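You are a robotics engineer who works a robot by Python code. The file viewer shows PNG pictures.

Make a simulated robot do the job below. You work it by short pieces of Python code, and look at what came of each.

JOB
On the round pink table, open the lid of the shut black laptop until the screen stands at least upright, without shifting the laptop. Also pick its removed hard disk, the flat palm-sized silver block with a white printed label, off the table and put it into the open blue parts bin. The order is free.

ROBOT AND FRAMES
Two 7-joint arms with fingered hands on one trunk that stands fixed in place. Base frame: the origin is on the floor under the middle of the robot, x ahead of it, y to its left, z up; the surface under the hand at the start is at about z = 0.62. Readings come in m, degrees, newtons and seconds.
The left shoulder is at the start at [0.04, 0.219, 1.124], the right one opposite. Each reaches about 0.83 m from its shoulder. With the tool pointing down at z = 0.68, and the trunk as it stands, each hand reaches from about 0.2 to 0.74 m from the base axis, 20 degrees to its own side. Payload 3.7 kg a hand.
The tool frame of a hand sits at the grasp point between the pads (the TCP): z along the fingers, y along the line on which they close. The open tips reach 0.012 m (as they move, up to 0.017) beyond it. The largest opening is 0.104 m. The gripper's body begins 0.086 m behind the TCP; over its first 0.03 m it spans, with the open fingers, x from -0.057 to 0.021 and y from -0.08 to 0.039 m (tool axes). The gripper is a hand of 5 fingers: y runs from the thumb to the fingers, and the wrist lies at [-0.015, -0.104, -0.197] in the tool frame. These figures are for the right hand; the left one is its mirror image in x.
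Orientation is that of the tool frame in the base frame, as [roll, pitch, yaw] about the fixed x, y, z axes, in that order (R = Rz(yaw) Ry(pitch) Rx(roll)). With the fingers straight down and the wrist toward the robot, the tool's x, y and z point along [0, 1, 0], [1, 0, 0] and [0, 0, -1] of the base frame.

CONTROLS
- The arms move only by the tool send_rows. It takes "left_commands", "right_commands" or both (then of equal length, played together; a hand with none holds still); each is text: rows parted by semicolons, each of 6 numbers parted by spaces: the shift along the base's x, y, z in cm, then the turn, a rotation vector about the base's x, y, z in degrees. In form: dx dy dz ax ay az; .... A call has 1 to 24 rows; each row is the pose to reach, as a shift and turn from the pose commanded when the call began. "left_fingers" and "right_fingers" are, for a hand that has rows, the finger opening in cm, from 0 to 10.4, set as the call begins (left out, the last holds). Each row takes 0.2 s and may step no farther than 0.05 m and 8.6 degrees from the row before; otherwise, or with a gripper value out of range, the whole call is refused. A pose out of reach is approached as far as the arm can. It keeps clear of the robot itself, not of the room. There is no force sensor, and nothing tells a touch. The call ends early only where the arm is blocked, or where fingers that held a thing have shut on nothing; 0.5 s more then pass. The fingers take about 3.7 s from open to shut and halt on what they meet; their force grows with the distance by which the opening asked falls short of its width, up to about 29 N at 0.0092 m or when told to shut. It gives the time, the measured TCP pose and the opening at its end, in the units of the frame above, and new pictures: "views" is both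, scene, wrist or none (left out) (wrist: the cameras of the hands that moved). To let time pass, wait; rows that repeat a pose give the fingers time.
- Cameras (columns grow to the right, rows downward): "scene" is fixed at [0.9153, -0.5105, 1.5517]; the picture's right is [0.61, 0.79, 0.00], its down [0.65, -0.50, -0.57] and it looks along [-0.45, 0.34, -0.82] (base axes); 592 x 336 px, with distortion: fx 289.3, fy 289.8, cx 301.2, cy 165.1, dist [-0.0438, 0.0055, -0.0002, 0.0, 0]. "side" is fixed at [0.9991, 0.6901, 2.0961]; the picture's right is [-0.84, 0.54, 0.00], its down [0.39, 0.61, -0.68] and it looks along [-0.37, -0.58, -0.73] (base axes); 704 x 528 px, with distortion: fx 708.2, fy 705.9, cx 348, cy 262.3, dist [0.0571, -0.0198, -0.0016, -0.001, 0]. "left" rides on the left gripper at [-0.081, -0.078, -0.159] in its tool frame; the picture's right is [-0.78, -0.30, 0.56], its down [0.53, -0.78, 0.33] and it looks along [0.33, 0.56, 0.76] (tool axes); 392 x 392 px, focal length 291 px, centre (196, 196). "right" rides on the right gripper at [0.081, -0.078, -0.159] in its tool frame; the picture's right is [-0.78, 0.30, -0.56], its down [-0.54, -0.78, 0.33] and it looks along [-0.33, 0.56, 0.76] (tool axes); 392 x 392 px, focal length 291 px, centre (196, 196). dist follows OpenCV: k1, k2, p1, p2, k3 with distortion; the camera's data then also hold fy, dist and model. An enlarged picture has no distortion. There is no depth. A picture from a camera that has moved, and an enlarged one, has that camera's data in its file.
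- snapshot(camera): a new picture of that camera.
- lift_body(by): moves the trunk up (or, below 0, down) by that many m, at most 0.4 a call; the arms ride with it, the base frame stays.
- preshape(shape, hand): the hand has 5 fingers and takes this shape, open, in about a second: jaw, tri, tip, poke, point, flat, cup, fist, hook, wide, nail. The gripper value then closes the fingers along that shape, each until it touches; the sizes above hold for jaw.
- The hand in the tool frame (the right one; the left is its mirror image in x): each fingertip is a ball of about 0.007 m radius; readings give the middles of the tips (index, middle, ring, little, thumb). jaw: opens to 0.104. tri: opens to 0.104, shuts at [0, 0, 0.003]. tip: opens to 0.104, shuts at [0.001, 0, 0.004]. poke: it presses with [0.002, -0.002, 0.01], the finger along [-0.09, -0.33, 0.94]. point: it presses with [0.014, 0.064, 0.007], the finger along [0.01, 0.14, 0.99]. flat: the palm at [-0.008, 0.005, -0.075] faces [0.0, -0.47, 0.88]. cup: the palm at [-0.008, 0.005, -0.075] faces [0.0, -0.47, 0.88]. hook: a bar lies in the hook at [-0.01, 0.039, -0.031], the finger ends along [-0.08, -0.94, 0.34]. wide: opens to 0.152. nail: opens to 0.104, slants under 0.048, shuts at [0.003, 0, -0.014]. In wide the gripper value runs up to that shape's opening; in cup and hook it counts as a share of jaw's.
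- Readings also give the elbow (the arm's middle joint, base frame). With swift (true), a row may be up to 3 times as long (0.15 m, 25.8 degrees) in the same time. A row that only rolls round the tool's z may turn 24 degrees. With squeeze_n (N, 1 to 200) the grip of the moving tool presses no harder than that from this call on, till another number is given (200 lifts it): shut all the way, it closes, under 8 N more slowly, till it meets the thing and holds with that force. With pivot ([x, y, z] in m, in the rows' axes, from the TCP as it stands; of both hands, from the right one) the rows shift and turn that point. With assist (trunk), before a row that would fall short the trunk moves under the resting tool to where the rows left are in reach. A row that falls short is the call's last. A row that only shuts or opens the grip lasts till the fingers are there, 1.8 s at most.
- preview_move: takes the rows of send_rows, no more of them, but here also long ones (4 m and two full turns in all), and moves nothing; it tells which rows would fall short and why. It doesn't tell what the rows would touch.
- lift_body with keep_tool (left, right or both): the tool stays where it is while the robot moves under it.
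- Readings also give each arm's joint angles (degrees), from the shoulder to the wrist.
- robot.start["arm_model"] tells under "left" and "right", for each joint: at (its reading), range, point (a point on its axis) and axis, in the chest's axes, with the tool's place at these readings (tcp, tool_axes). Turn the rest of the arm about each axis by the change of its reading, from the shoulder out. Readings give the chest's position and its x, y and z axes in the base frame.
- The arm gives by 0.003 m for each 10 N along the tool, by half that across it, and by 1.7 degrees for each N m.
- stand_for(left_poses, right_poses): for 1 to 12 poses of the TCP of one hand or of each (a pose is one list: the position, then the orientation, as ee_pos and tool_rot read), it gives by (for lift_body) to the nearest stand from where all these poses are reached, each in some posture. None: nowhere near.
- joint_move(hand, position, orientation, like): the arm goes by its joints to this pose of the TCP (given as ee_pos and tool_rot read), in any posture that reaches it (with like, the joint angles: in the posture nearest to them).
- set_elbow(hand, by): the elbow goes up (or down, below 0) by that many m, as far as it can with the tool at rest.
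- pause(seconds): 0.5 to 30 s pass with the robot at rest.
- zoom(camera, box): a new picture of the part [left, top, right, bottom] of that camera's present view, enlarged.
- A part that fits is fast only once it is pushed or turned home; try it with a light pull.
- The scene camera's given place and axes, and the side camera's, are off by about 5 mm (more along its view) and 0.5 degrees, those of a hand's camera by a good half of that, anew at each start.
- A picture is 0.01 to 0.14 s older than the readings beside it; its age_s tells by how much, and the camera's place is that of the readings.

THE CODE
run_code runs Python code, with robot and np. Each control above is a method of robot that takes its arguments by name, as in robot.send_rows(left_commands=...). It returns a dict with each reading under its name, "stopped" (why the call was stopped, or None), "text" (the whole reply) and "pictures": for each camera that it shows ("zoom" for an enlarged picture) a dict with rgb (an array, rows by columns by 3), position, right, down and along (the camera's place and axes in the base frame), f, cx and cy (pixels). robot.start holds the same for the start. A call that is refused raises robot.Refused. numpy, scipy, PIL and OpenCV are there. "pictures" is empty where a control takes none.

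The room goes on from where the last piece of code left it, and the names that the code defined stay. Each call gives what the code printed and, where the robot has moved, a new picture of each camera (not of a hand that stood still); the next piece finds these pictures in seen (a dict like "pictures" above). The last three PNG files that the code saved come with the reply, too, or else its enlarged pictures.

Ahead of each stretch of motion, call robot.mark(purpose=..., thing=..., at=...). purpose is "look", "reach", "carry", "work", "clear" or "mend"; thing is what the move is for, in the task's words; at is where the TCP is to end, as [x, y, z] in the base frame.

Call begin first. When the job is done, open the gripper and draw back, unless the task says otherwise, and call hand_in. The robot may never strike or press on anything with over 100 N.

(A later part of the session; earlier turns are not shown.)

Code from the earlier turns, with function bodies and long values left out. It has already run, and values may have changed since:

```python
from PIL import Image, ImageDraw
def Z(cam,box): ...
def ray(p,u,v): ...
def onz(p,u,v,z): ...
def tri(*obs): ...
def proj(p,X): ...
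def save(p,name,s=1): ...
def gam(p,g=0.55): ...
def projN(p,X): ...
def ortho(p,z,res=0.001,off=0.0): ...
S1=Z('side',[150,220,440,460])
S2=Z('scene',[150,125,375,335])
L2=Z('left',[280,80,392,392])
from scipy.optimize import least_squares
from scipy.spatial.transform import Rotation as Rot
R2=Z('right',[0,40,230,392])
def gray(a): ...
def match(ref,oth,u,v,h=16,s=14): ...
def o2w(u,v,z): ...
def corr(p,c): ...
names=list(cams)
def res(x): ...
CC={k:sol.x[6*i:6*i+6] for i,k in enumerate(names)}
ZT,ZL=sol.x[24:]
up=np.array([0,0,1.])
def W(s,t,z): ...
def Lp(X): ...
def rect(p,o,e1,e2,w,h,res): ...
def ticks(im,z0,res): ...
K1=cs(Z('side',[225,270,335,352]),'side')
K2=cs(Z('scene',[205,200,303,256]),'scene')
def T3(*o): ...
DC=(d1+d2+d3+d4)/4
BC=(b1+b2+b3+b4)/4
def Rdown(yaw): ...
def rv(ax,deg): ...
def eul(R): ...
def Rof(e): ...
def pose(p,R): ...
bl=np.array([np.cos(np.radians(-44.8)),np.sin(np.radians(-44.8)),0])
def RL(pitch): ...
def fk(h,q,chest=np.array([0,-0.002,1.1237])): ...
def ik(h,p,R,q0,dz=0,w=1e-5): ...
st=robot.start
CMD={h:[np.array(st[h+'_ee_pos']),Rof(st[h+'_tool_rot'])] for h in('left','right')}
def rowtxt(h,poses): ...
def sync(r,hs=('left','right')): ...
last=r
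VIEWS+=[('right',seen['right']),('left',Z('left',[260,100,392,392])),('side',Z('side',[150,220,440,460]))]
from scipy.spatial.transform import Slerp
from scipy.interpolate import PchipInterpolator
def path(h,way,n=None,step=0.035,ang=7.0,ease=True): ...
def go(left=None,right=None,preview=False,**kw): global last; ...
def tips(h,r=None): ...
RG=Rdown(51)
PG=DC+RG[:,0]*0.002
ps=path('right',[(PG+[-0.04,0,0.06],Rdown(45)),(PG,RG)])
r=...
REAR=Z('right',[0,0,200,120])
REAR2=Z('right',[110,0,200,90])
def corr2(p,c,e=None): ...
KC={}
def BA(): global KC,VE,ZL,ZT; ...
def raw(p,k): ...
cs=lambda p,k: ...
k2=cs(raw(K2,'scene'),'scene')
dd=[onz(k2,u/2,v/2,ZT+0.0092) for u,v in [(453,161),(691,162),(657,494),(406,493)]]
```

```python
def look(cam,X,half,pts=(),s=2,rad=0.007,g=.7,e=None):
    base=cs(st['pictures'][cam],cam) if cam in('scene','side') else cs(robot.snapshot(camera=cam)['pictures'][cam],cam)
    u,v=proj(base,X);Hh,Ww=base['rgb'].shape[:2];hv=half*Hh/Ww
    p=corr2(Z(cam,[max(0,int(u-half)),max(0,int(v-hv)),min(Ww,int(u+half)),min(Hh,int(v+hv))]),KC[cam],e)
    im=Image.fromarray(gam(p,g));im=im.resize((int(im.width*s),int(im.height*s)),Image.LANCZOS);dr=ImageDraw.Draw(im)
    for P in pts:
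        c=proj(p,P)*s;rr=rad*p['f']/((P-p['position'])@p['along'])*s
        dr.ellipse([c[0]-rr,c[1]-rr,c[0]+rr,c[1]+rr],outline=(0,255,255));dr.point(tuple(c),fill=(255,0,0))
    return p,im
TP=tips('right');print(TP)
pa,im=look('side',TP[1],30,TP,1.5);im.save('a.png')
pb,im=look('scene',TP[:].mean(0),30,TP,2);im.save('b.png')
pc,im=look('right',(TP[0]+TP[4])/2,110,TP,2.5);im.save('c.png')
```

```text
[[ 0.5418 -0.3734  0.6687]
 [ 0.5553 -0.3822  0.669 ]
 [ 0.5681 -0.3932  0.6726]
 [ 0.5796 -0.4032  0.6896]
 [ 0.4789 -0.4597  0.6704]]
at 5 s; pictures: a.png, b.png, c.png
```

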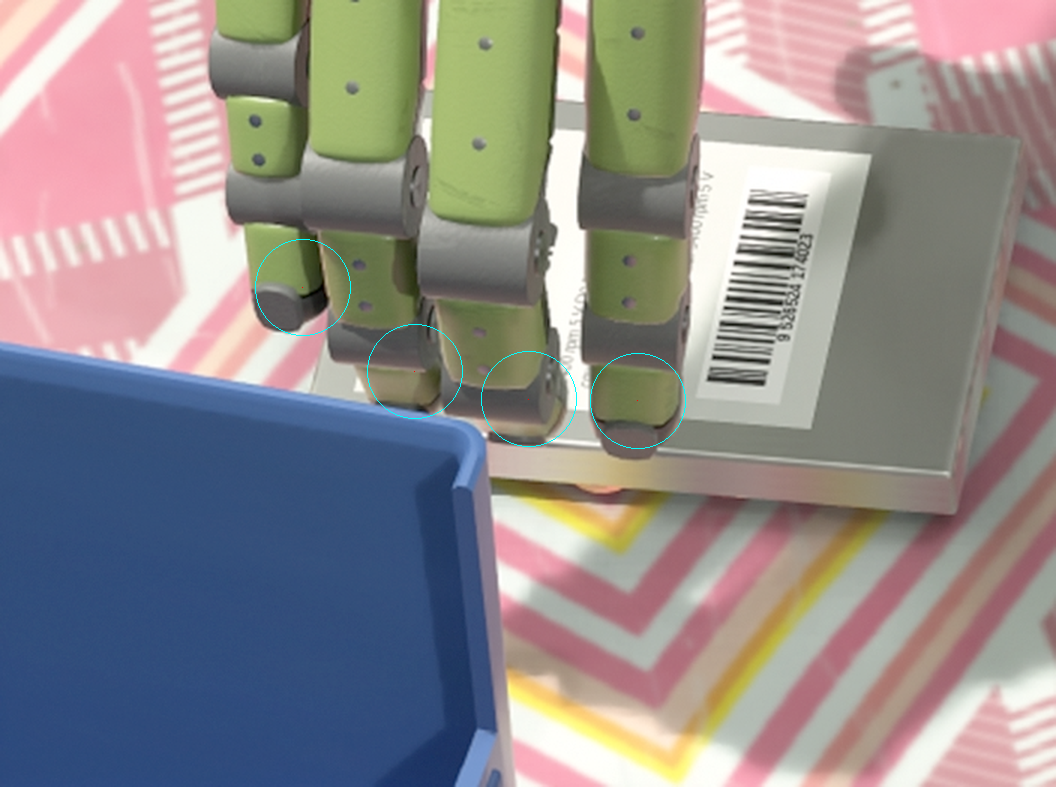

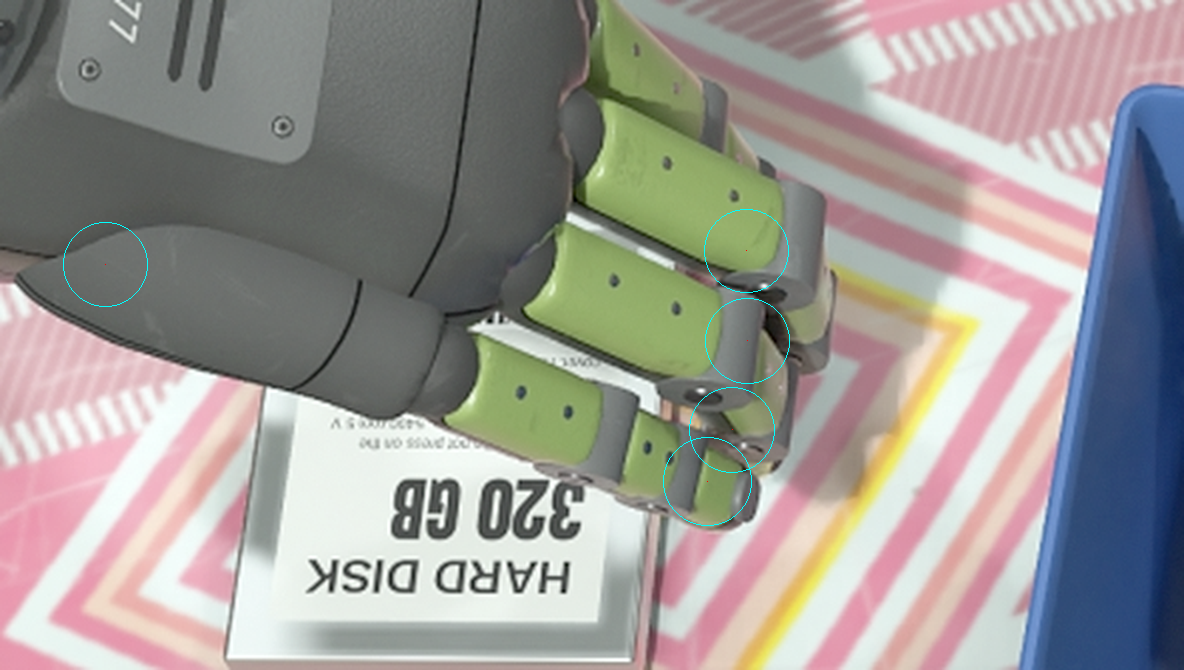

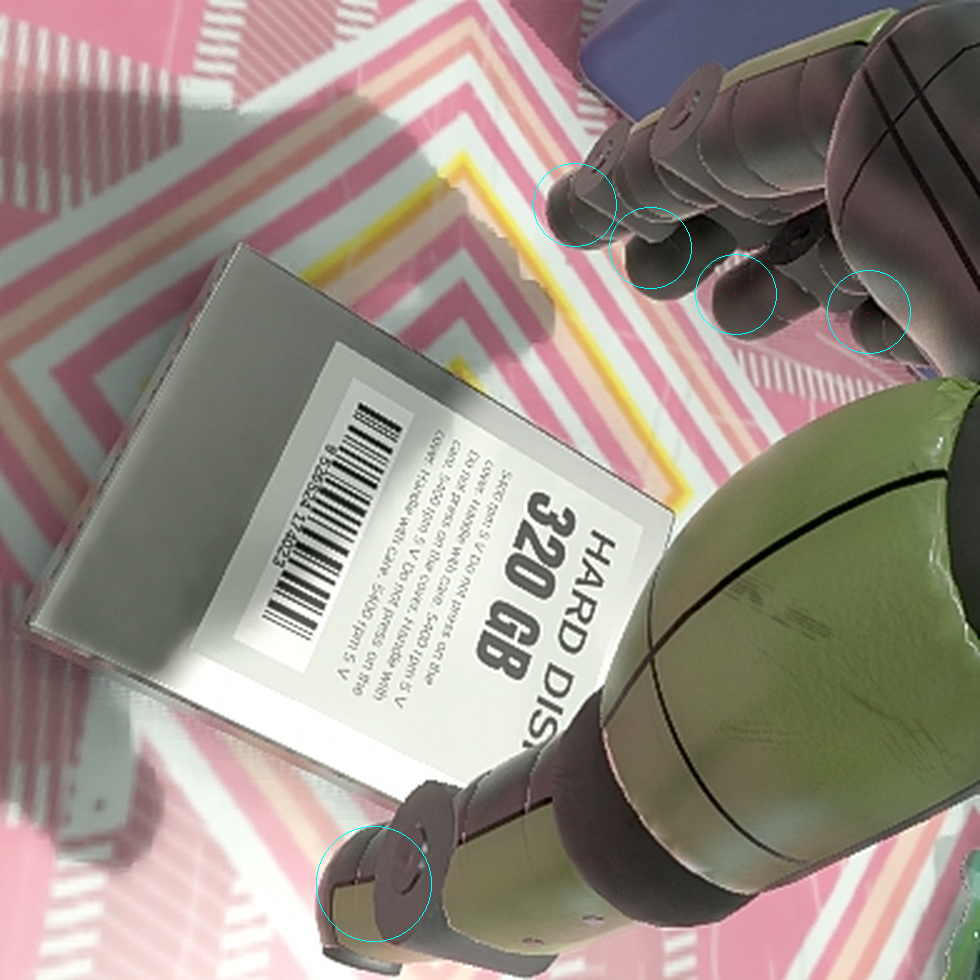

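```python
CMD['right'][0]=CMD['right'][0]+[0.0002,0.001,-0.002]
DC=np.mean(dd,0)
RG=Rdown(51.4);RG=rv(RG[:,0],-0.8)@RG;print(RG)
PG=DC+RG[:,0]*0.002;PG[2]=0.6328
ps=path('right',[(PG,RG)],n=4)
r=go(right=ps);print(tips('right'))
r=go(right=[ps[-1]],right_fingers=0,squeeze_n=14);print(tips('right'))
```

```text
[[-0.7815  0.6238  0.0087]
 [ 0.6239  0.7814  0.0109]
 [-0.      0.014  -0.9999]]
t 7.1 stopped None chest [0.0018, -0.0015, 0.9144]
right cmd [ 0.514  -0.418   0.6328] [179.2   0.  141.4] meas [0.5136, -0.4183, 0.6357] [179.4, -0.1, 141.4] open 0.0915 
 tips [[0.0056, 0.0526, 0.0043], [-0.0104, 0.0543, 0.004], [-0.0273, 0.0539, 0.0003], [-0.0425, 0.0535, -0.0167], [-0.0002, -0.0541, 0.0022]] 
 q [50.1, 64.5, -45.8, 72.8, 102.5, -68.3, -55.1] elbow [0.1625, -0.4992, 0.8289]
[[ 0.5421 -0.3737  0.632 ]
 [ 0.5556 -0.3823  0.6323]
 [ 0.5686 -0.3932  0.6359]
 [ 0.5801 -0.4032  0.6529]
 [ 0.48   -0.4607  0.6329]]
t 9.6 stopped None chest [0.0017, -0.0014, 0.9144]
right cmd [ 0.514  -0.418   0.6328] [179.2   0.  141.4] meas [0.5136, -0.4183, 0.636] [179.5, -0.1, 141.4] open 0.0638 
 tips [[0.0063, 0.04, 0.0039], [-0.0106, 0.0396, 0.0042], [-0.0287, 0.0388, 0.0], [-0.042, 0.0407, -0.0122], [0.0005, -0.039, 0.0031]] 
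 q [50.2, 64.4, -45.8, 72.8, 102.4, -68.4, -55.0] elbow [0.1625, -0.4992, 0.8289]
[[ 0.5336 -0.3831  0.6325]
 [ 0.5466 -0.3939  0.6321]
 [ 0.5602 -0.4059  0.6363]
 [ 0.5718 -0.4128  0.6485]
 [ 0.4889 -0.4484  0.6326]]
at 10 s; pictures: scene, right, side
```

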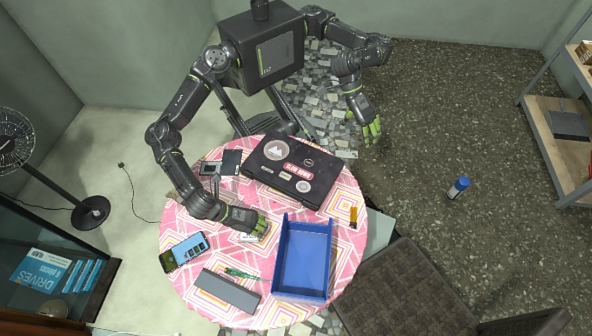

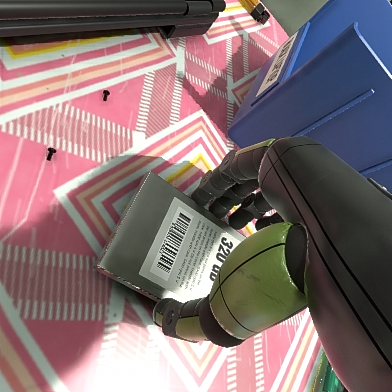

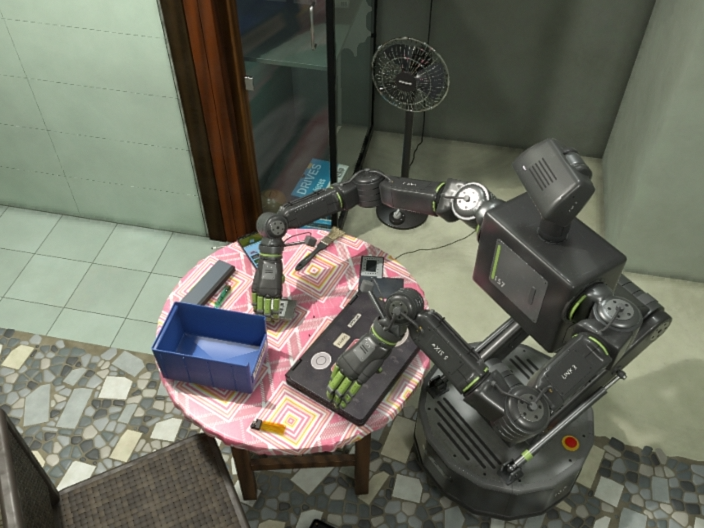

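```python
VIEWS.append(('right',seen['right']))
TP=tips('right')
pa,im=look('side',TP[1],30,TP,1.5);im.save('a.png')
pb,im=look('right',TP[4],50,TP,2);im.save('b.png')
pc,im=look('right',TP[1],60,TP,2);im.save('c.png')
GRIP0=seen['right']
```

```text
at 10 s; pictures: a.png, b.png, c.png
```

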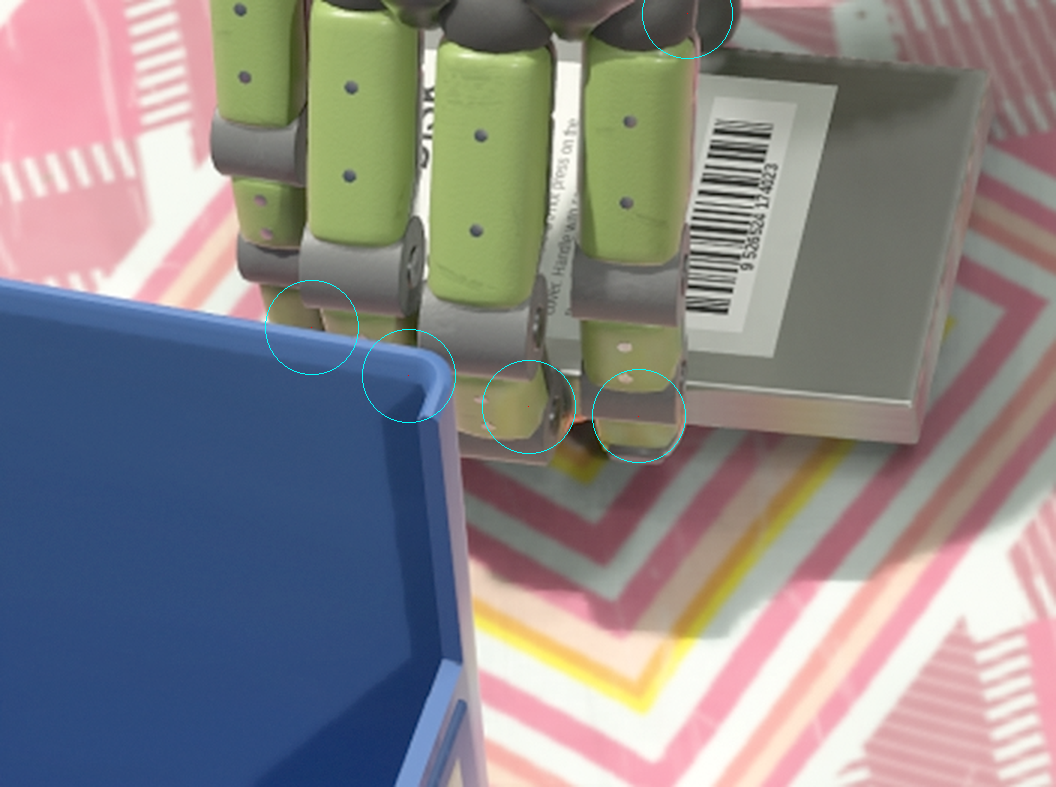

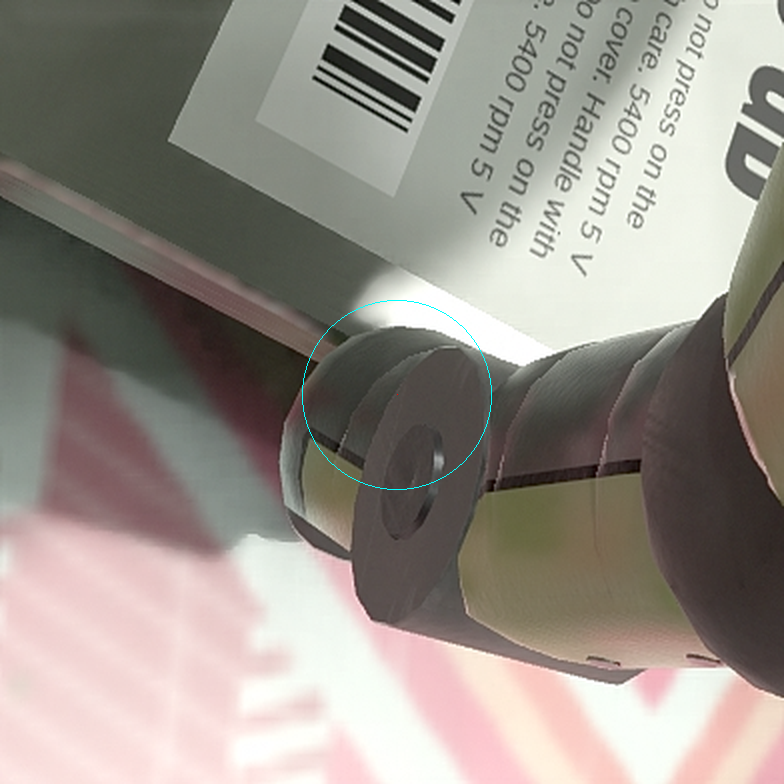

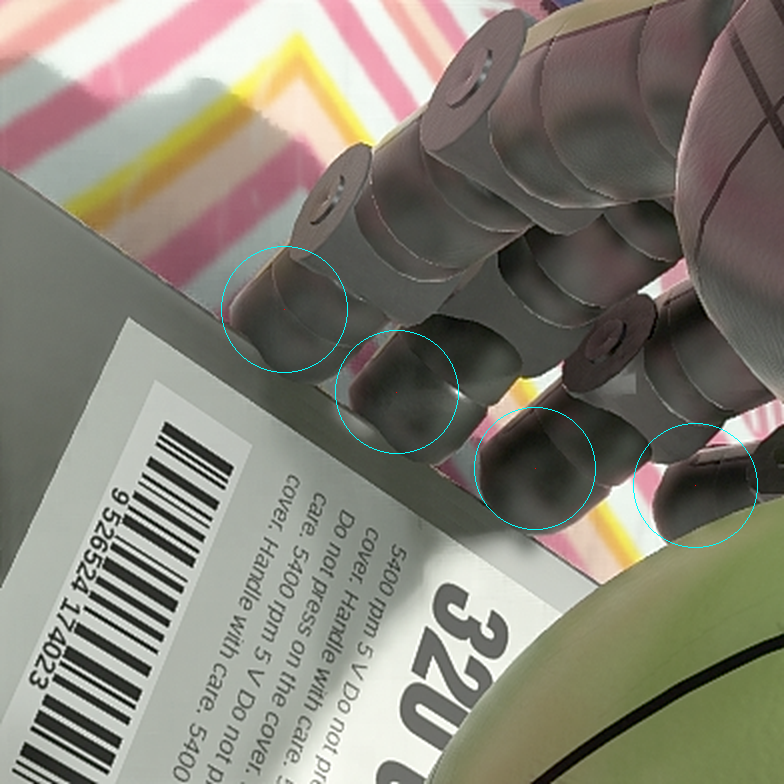

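```python
BA()
for p in (VIEWS[7][1],VIEWS[8][1]): print(p['position'])
```

```text
[203, 270, 105, 28, 92, 12, 176, 6, 10]
[[-0.0021  0.0006  0.0012 -0.0048  0.0032  0.005 ]
 [ 0.0057 -0.0049  0.0022 -0.0112 -0.005   0.005 ]
 [ 0.0003 -0.0005  0.0056 -0.005   0.0011 -0.0009]
 [ 0.0008 -0.0015 -0.0019 -0.0004  0.0006 -0.0039]] 0.6217153619260003 0.6601294841458021 sd [0.0021 0.0021] res 0.12631484532230577
[[ 0.      0.     -0.      0.     -0.     -0.    ]
 [-0.      0.      0.     -0.     -0.     -0.    ]
 [-0.0005  0.0001 -0.0003 -0.0004  0.0001  0.0005]
 [ 0.0001  0.0001  0.      0.0002 -0.0002  0.0008]
 [ 0.0004 -0.0005  0.0007 -0.0003  0.0002 -0.0003]
 [-0.     -0.0003  0.     -0.0006  0.0001 -0.0003]
 [-0.     -0.      0.     -0.      0.      0.    ]
 [-0.0006  0.     -0.0001  0.0003 -0.     -0.0003]
 [ 0.0005  0.0004 -0.0004 -0.0005  0.0005 -0.0003]]
[ 0.4025 -0.4298  0.8319]
[ 0.4002 -0.4318  0.7949]
at 10 s; pictures: none, as the robot has not moved
```

```python
PB=BC+bl*-0.008+[0.001,0.001,0];PB[2]=0.640
robot.mark(purpose='carry',thing='hard disk',at=[float(x) for x in PB])
ps=path('right',[(PG+[0,0,0.035],RG)],n=4)
r=go(right=ps)
save(np.hstack([GRIP0['rgb'],robot.snapshot(camera='right')['pictures']['right']['rgb']]),'a.png',1.7)
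```

```text
t 10.7 stopped None chest [0.0008, -0.0022, 0.9132]
right cmd [ 0.514  -0.418   0.6678] [179.2   0.  141.4] meas [0.5145, -0.42, 0.6702] [179.4, -0.1, 141.4] open 0.0552 
 tips [[0.0053, 0.0358, 0.0027], [-0.0106, 0.0359, 0.0041], [-0.0277, 0.036, -0.0002], [-0.0419, 0.0366, -0.0122], [-0.0006, -0.0344, 0.0029]] 
 q [55.2, 66.0, -47.5, 74.2, 103.3, -71.4, -52.4] elbow [0.1644, -0.5024, 0.8439]
at 11 s; pictures: scene, right, side, a.png
```

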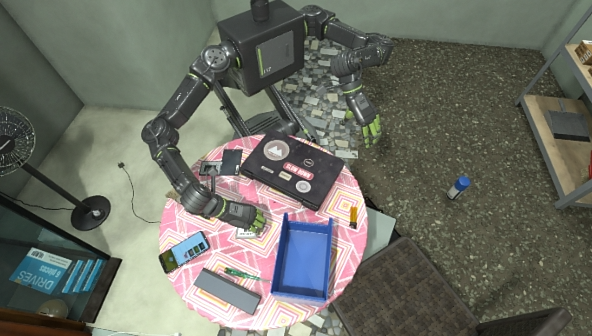

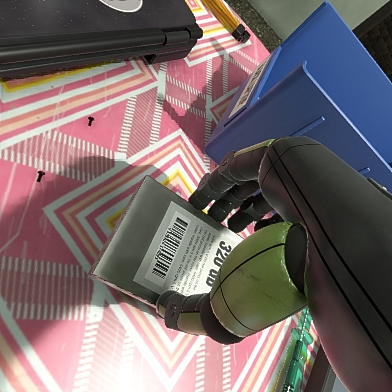

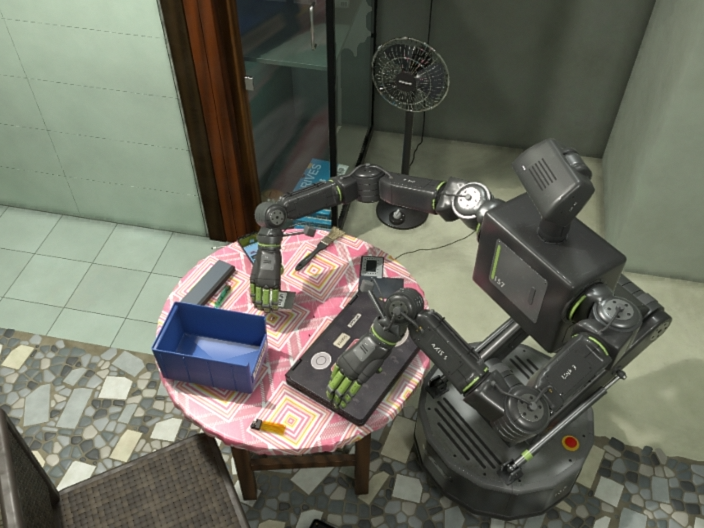

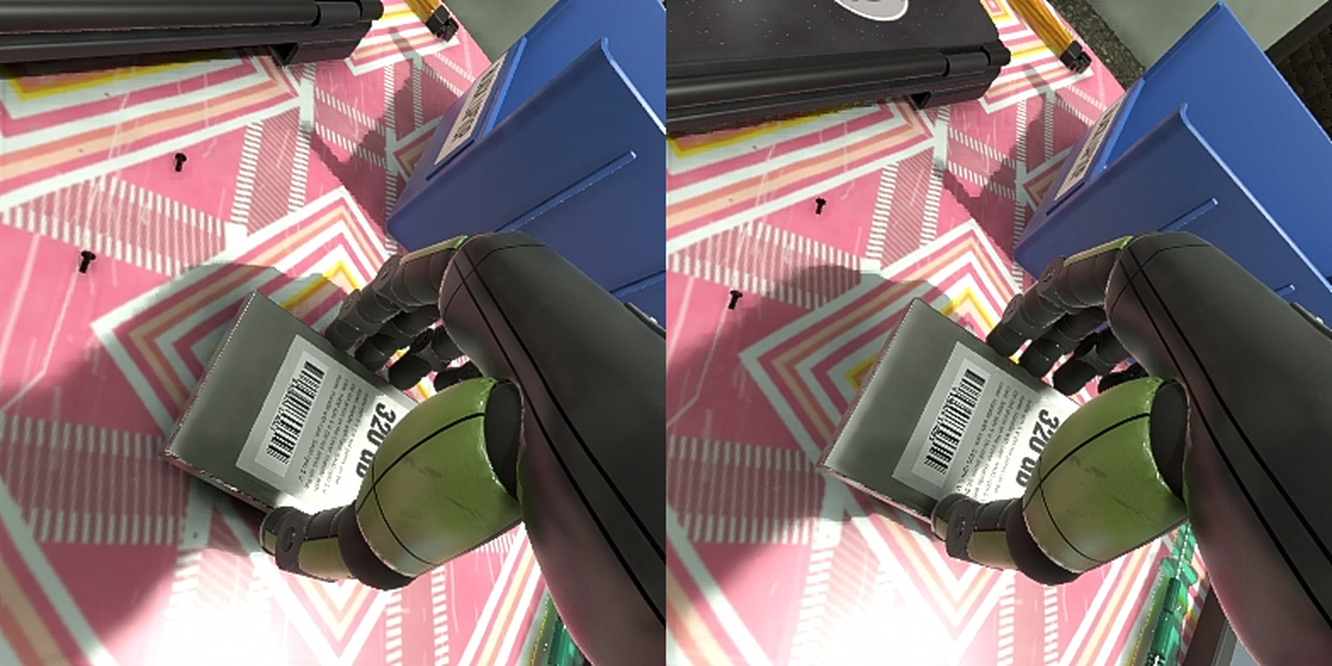

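```python
VIEWS.append(('right',seen['right']))
TP=tips('right')
pa,im=look('side',TP[1]*.7+TP[4]*.3,30,(),1.5);im.save('a.png')
pb,im=look('right',(TP[4]+TP[0])/2,100,(),2.5);im.save('b.png')
pc,im=look('scene',TP.mean(0),30,(),2);im.save('c.png')
```

```text
at 11 s; pictures: a.png, b.png, c.png
```

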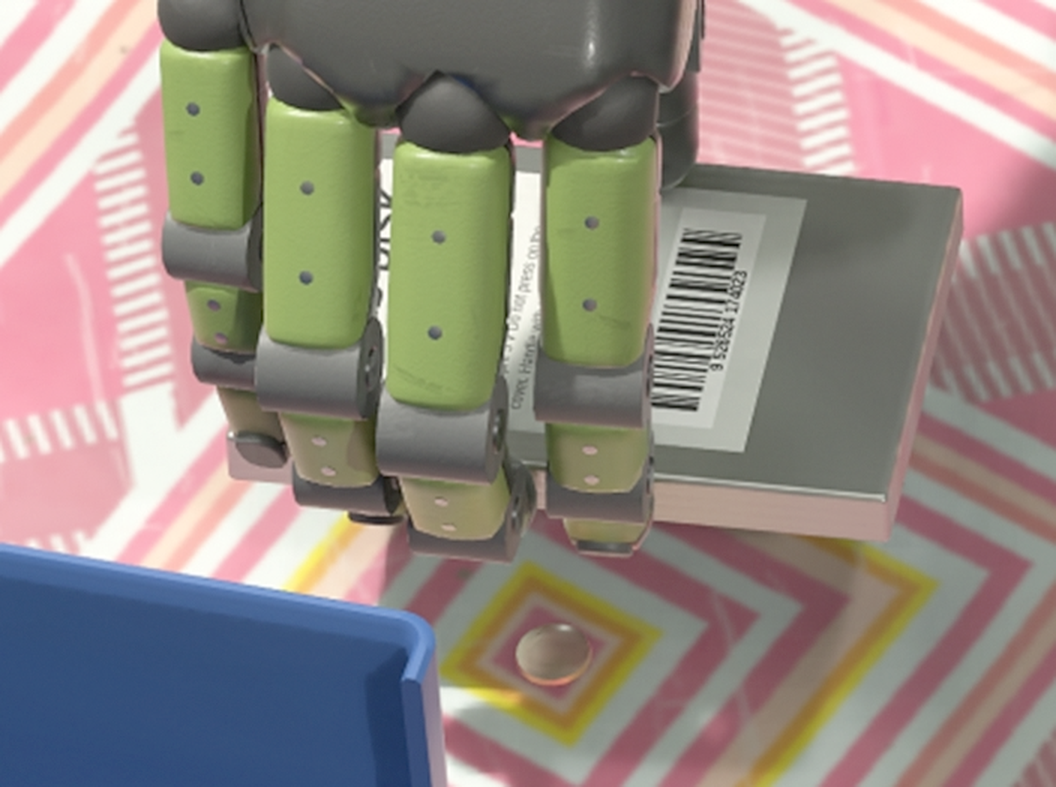

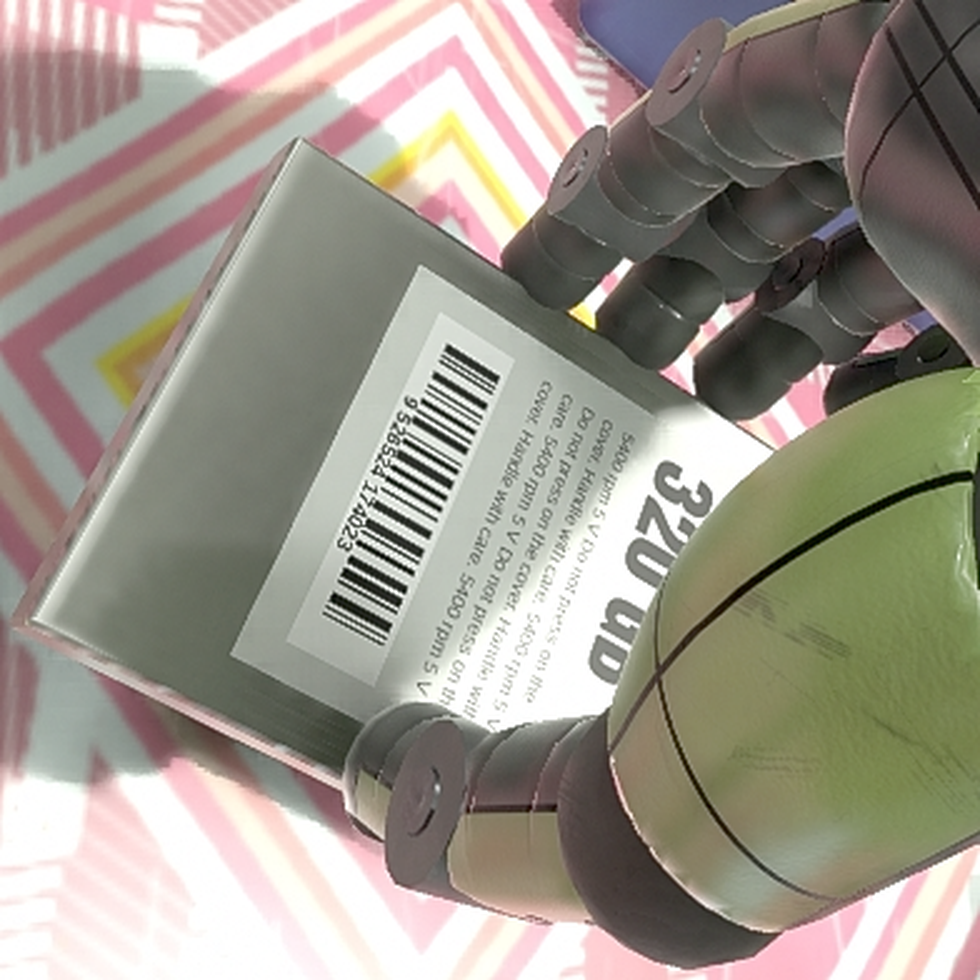

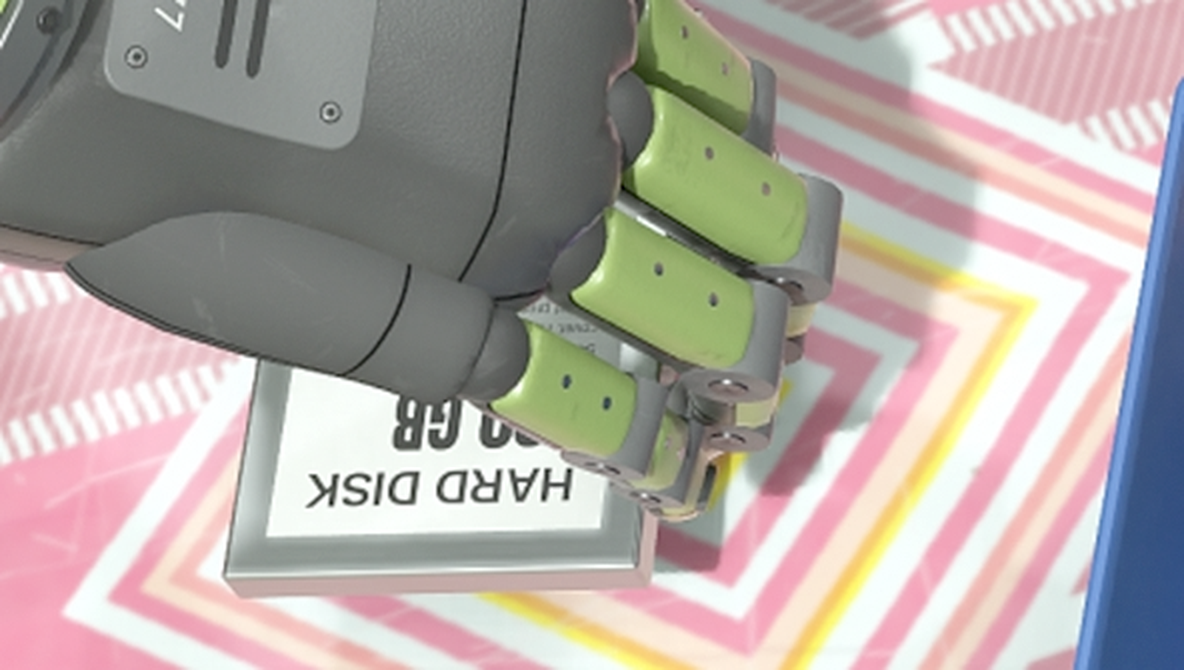

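```python
robot.mark(purpose='mend',thing='hard disk',at=[0.514,-0.419,0.631])
ps=path('right',[(PG+[0,0,0.0025],RG)],n=4)
r=go(right=ps)
r=go(right=[ps[-1]],right_fingers=8.6)
ps=path('right',[(PG+[0,0,-0.0045],RG)],n=2)
r=go(right=ps);print(tips('right'))
TP=tips('right')
pb,im=look('right',(TP[4]+TP[0])/2,110,(),2.5);im.save('b.png')
```

```text
t 11.8 stopped None chest [0.0004, -0.002, 0.9133]
right cmd [ 0.514  -0.418   0.6353] [179.2   0.  141.4] meas [0.5129, -0.4177, 0.6395] [179.4, -0.1, 141.4] open 0.0552 
 tips [[0.0053, 0.0358, 0.0027], [-0.0106, 0.0359, 0.0041], [-0.0277, 0.036, -0.0002], [-0.0419, 0.0366, -0.0122], [-0.0006, -0.0344, 0.0029]] 
 q [51.7, 65.0, -47.6, 73.0, 103.4, -68.1, -54.8] elbow [0.1649, -0.4994, 0.8345]
t 13.3 stopped None chest [0.0007, -0.0022, 0.9132]
right cmd [ 0.514  -0.418   0.6353] [179.2   0.  141.4] meas [0.5138, -0.4186, 0.6383] [179.4, -0.2, 141.4] open 0.087 
 tips [[0.0058, 0.0495, 0.0031], [-0.0101, 0.05, 0.0042], [-0.0277, 0.05, 0.0011], [-0.0428, 0.0512, -0.0154], [0.0, -0.0512, 0.0031]] 
 q [51.4, 65.0, -47.6, 73.0, 103.4, -67.9, -55.0] elbow [0.1655, -0.4987, 0.833]
t 14.1 stopped None chest [0.0006, -0.0021, 0.9132]
right cmd [ 0.514  -0.418   0.6283] [179.2   0.  141.4] meas [0.5134, -0.4183, 0.6299] [179.3, -0.1, 141.4] open 0.0869 
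 tips [[0.0058, 0.0495, 0.0031], [-0.0101, 0.05, 0.0042], [-0.0277, 0.05, 0.0011], [-0.0428, 0.0512, -0.0154], [0.0, -0.0512, 0.0031]] 
 q [50.8, 64.6, -47.6, 72.5, 103.4, -67.3, -55.5] elbow [0.162, -0.4994, 0.8317]
[[ 0.5398 -0.376   0.6274]
 [ 0.5525 -0.3855  0.6263]
 [ 0.5662 -0.3965  0.6294]
 [ 0.5787 -0.4052  0.6458]
 [ 0.4815 -0.4583  0.6262]]
at 14 s; pictures: scene, right, side, b.png
```

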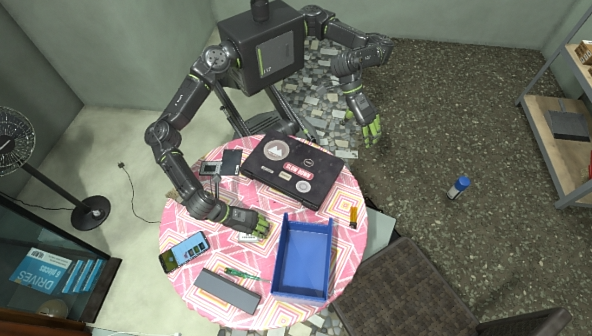

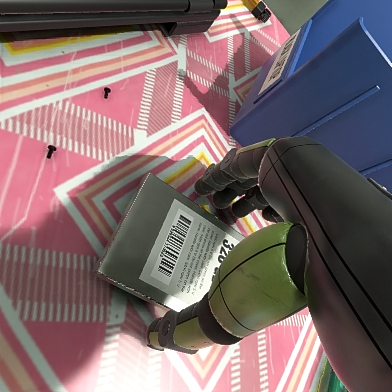

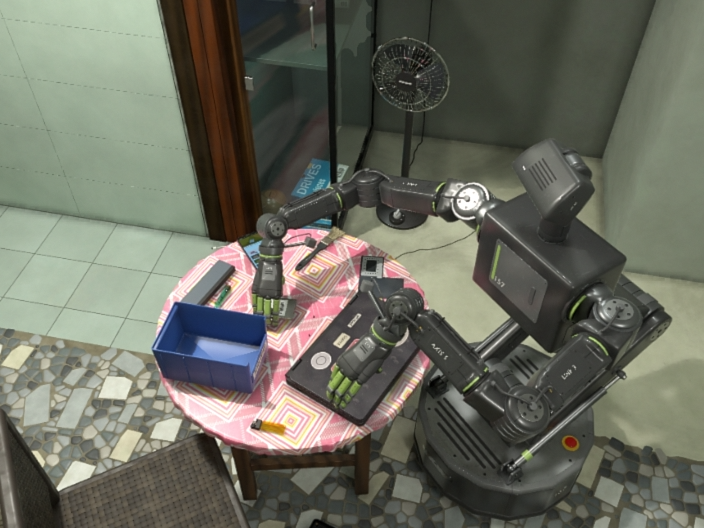

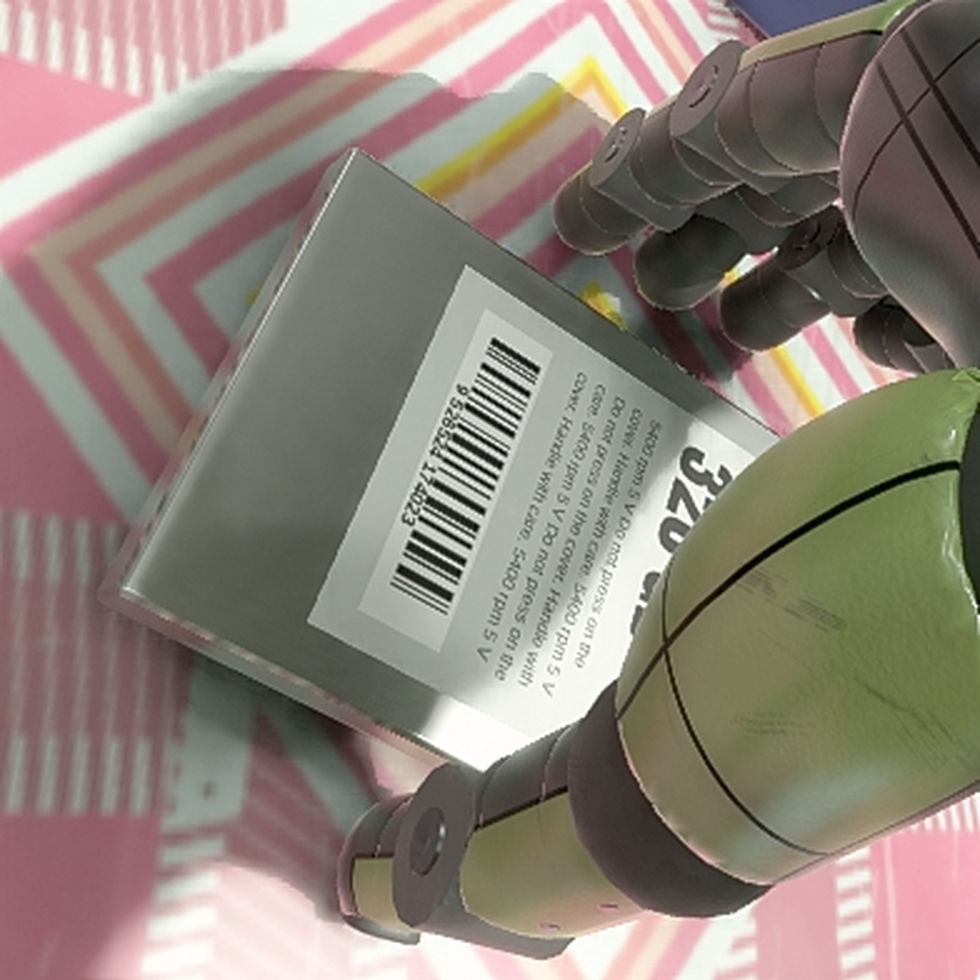

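```python
VIEWS.append(('right',seen['right']))
pb,im=look('right',TP[4],45,(),2);im.save('a.png')
r=go(right=[ps[-1]],right_fingers=0,squeeze_n=12);print(tips('right'))
TP=tips('right')
pb,im=look('right',(TP[4]+TP[0])/2,110,(),2.5);im.save('b.png')
```

```text
t 15.8 stopped None chest [0.0003, -0.002, 0.9132]
right cmd [ 0.514  -0.418   0.6283] [179.2   0.  141.4] meas [0.513, -0.4188, 0.6303] [179.4, -0.1, 141.4] open 0.0643 
 tips [[0.0067, 0.0374, 0.0039], [-0.011, 0.0379, 0.004], [-0.0285, 0.0365, 0.001], [-0.0431, 0.0339, -0.012], [0.0002, -0.0433, 0.0029]] 
 q [50.9, 64.6, -47.6, 72.5, 103.3, -67.5, -55.5] elbow [0.162, -0.4994, 0.8317]
[[ 0.5311 -0.3854  0.6268]
 [ 0.5453 -0.396   0.6267]
 [ 0.558  -0.408   0.6296]
 [ 0.5678 -0.4193  0.6426]
 [ 0.4858 -0.4525  0.6269]]
at 16 s; pictures: scene, right, side, a.png, b.png
```

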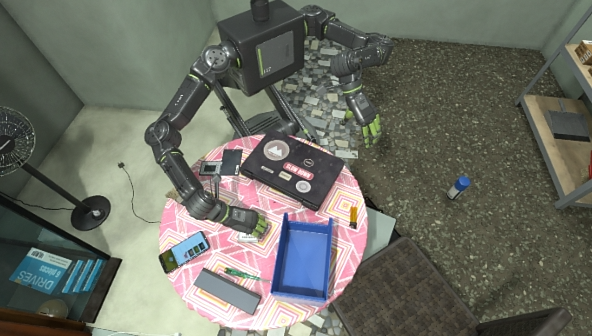

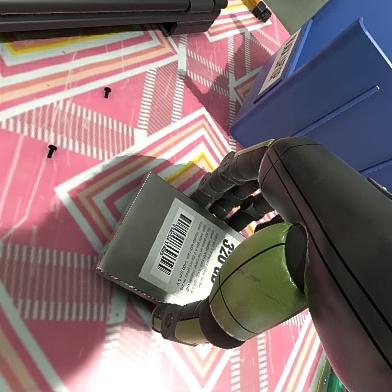

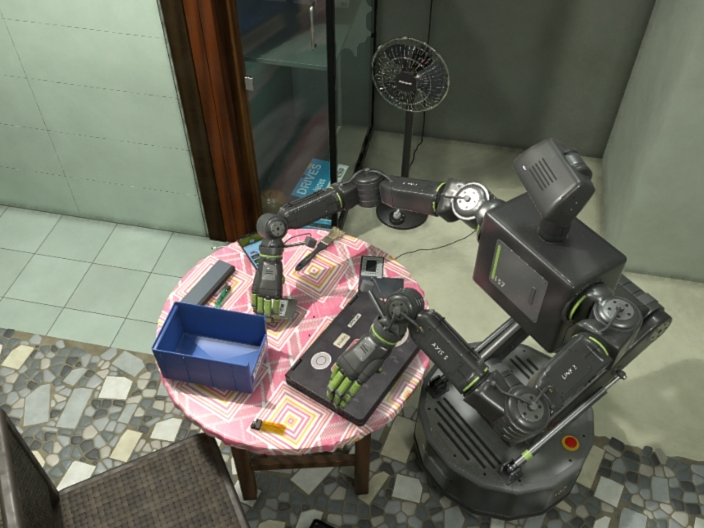

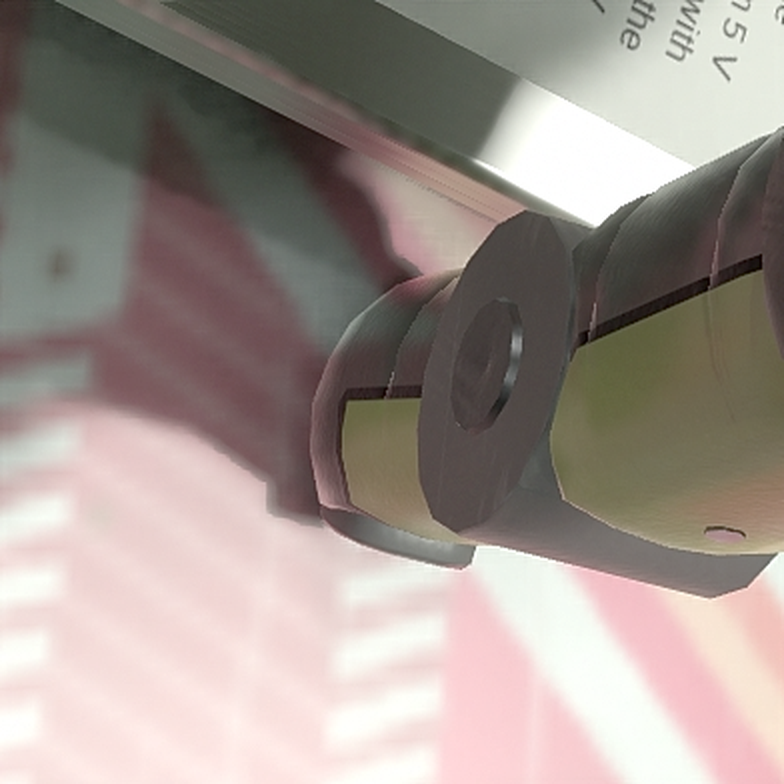

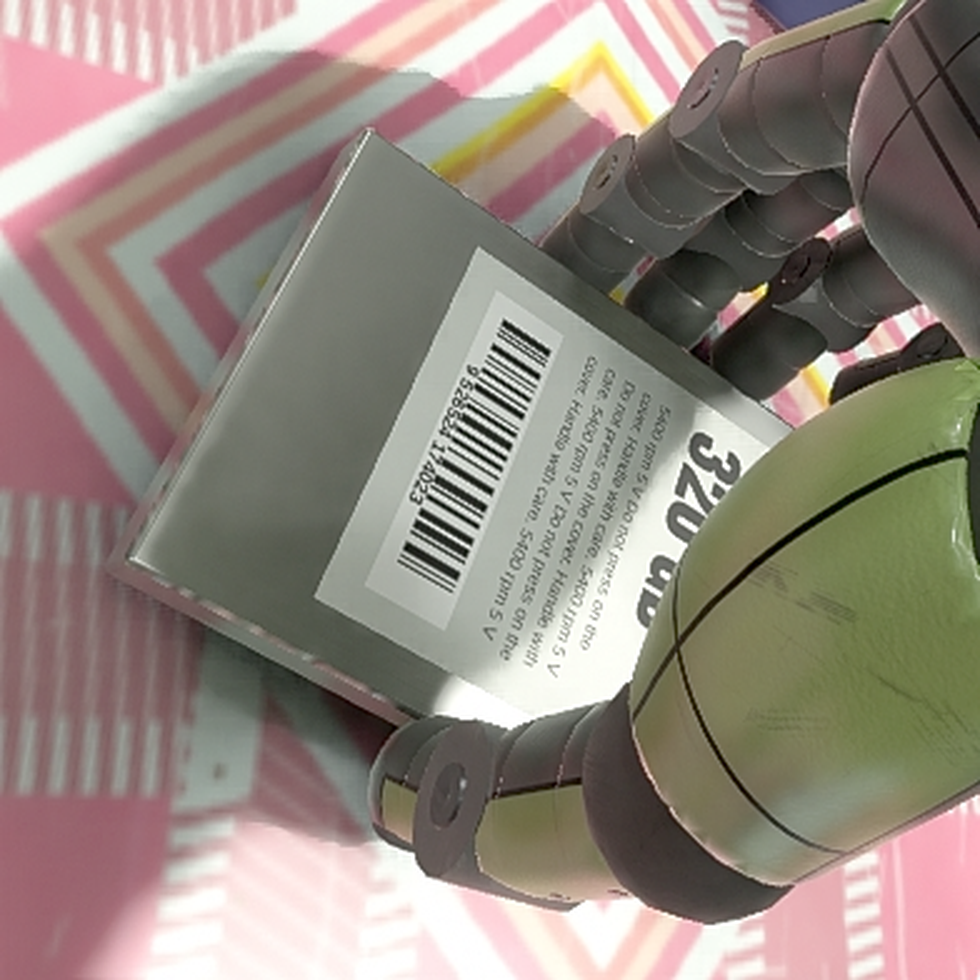

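```python
GRIP0=seen['right']
robot.mark(purpose='carry',thing='hard disk',at=[float(x) for x in PB])
ps=path('right',[(PG+[0,0,0.035],RG)],n=4)
r=go(right=ps)
save(np.hstack([GRIP0['rgb'],robot.snapshot(camera='right')['pictures']['right']['rgb']]),'a.png',1.7)
```

```text
t 17.0 stopped None chest [0.0007, -0.0022, 0.9132]
right cmd [ 0.514  -0.418   0.6678] [179.2   0.  141.4] meas [0.5128, -0.4193, 0.671] [179.4, -0.1, 141.4] open 0.0636 
 tips [[0.0067, 0.0374, 0.0039], [-0.0108, 0.0384, 0.0039], [-0.0285, 0.0365, 0.001], [-0.0431, 0.0339, -0.012], [0.0002, -0.0416, 0.0031]] 
 q [54.5, 65.9, -46.3, 74.5, 102.8, -71.7, -52.2] elbow [0.1634, -0.5026, 0.8453]
at 17 s; pictures: scene, right, side, a.png
```

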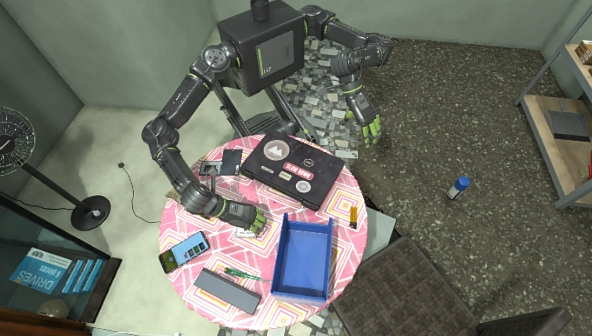

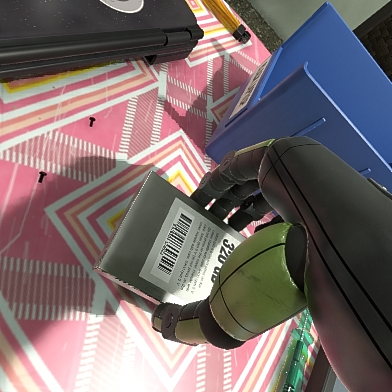

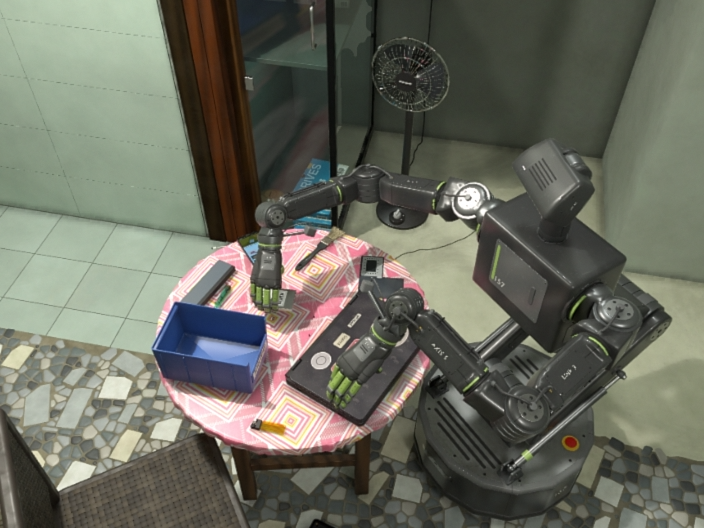

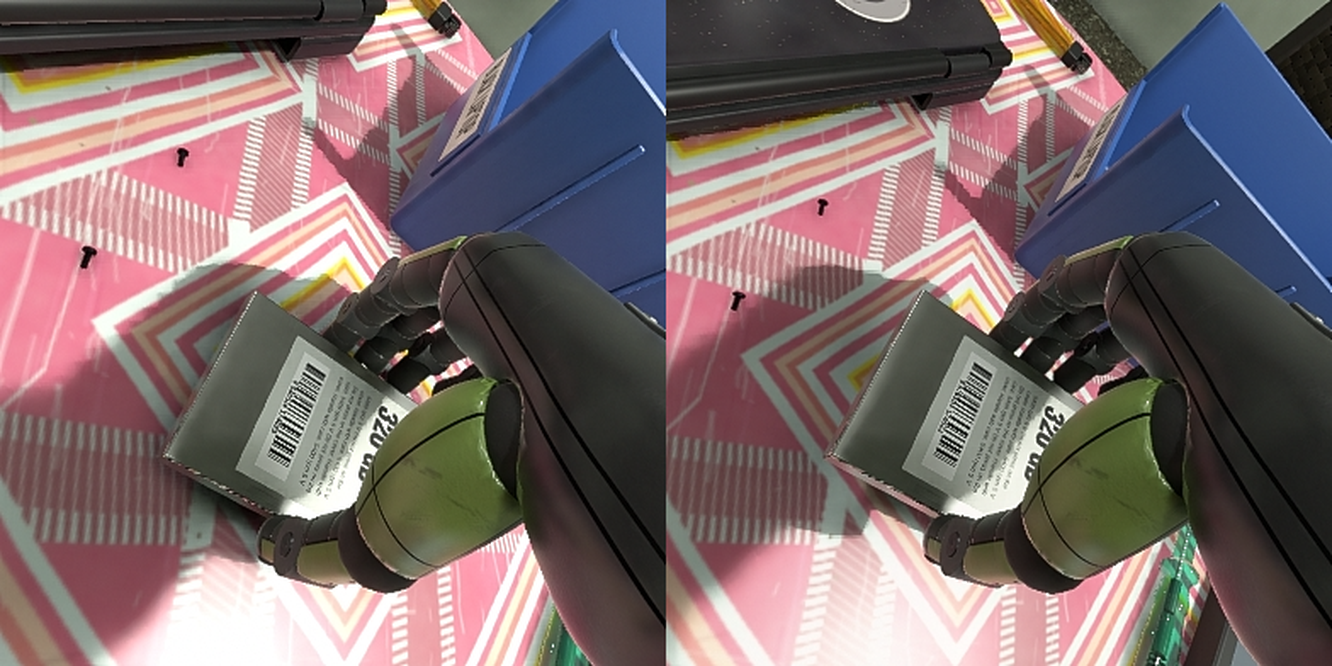

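```python
CMD['right'][0]=CMD['right'][0]+[-0.0005,-0.0007,0.0024]
RB=rv(up,-96.2)@RG
PB=BC+bl*-0.008+[0.001,0.001,0]+RB[:,0]*0.004
def at(p,z): return np.array([p[0],p[1],z])
ps=path('right',[(at(PG+[0.008,0.003,0],0.765),rv(up,-25)@RG),(at(PG*.5+PB*.5,0.795),rv(up,-62)@RG),(at(PB,0.775),RB)],ang=6.5)
print(len(ps))
if go(right=ps,preview=True): r=go(right=ps)
TP=tips('right')
pa,im=look('side',at(BC,0.74),85,(),1.5);im.save('a.png')
pc,im=look('scene',at(BC,0.72),100,(),2);im.save('c.png')
```

```text
18
every row is in reach
right fingertips at the last pose, as now bent (base frame): [[0.75, -0.366, 0.771], [0.738, -0.379, 0.772], [0.726, -0.39, 0.774], [0.713, -0.398, 0.787], [0.689, -0.314, 0.771]]
t 21.6 stopped None chest [0.0021, -0.0009, 0.9129]
right cmd [ 0.7195 -0.3442  0.775 ] [179.2   0.   45.2] meas [0.7199, -0.3444, 0.775] [179.4, 0.0, 45.4] open 0.0639 
 tips [[0.0067, 0.0374, 0.0039], [-0.0112, 0.0384, 0.0042], [-0.028, 0.0383, -0.0001], [-0.0431, 0.0339, -0.012], [0.0002, -0.0416, 0.0031]] 
 q [88.1, 19.6, -60.7, 32.7, 34.2, -80.4, 53.1] elbow [0.3464, -0.3091, 0.914]
at 22 s; pictures: scene, right, side, a.png, c.png
```

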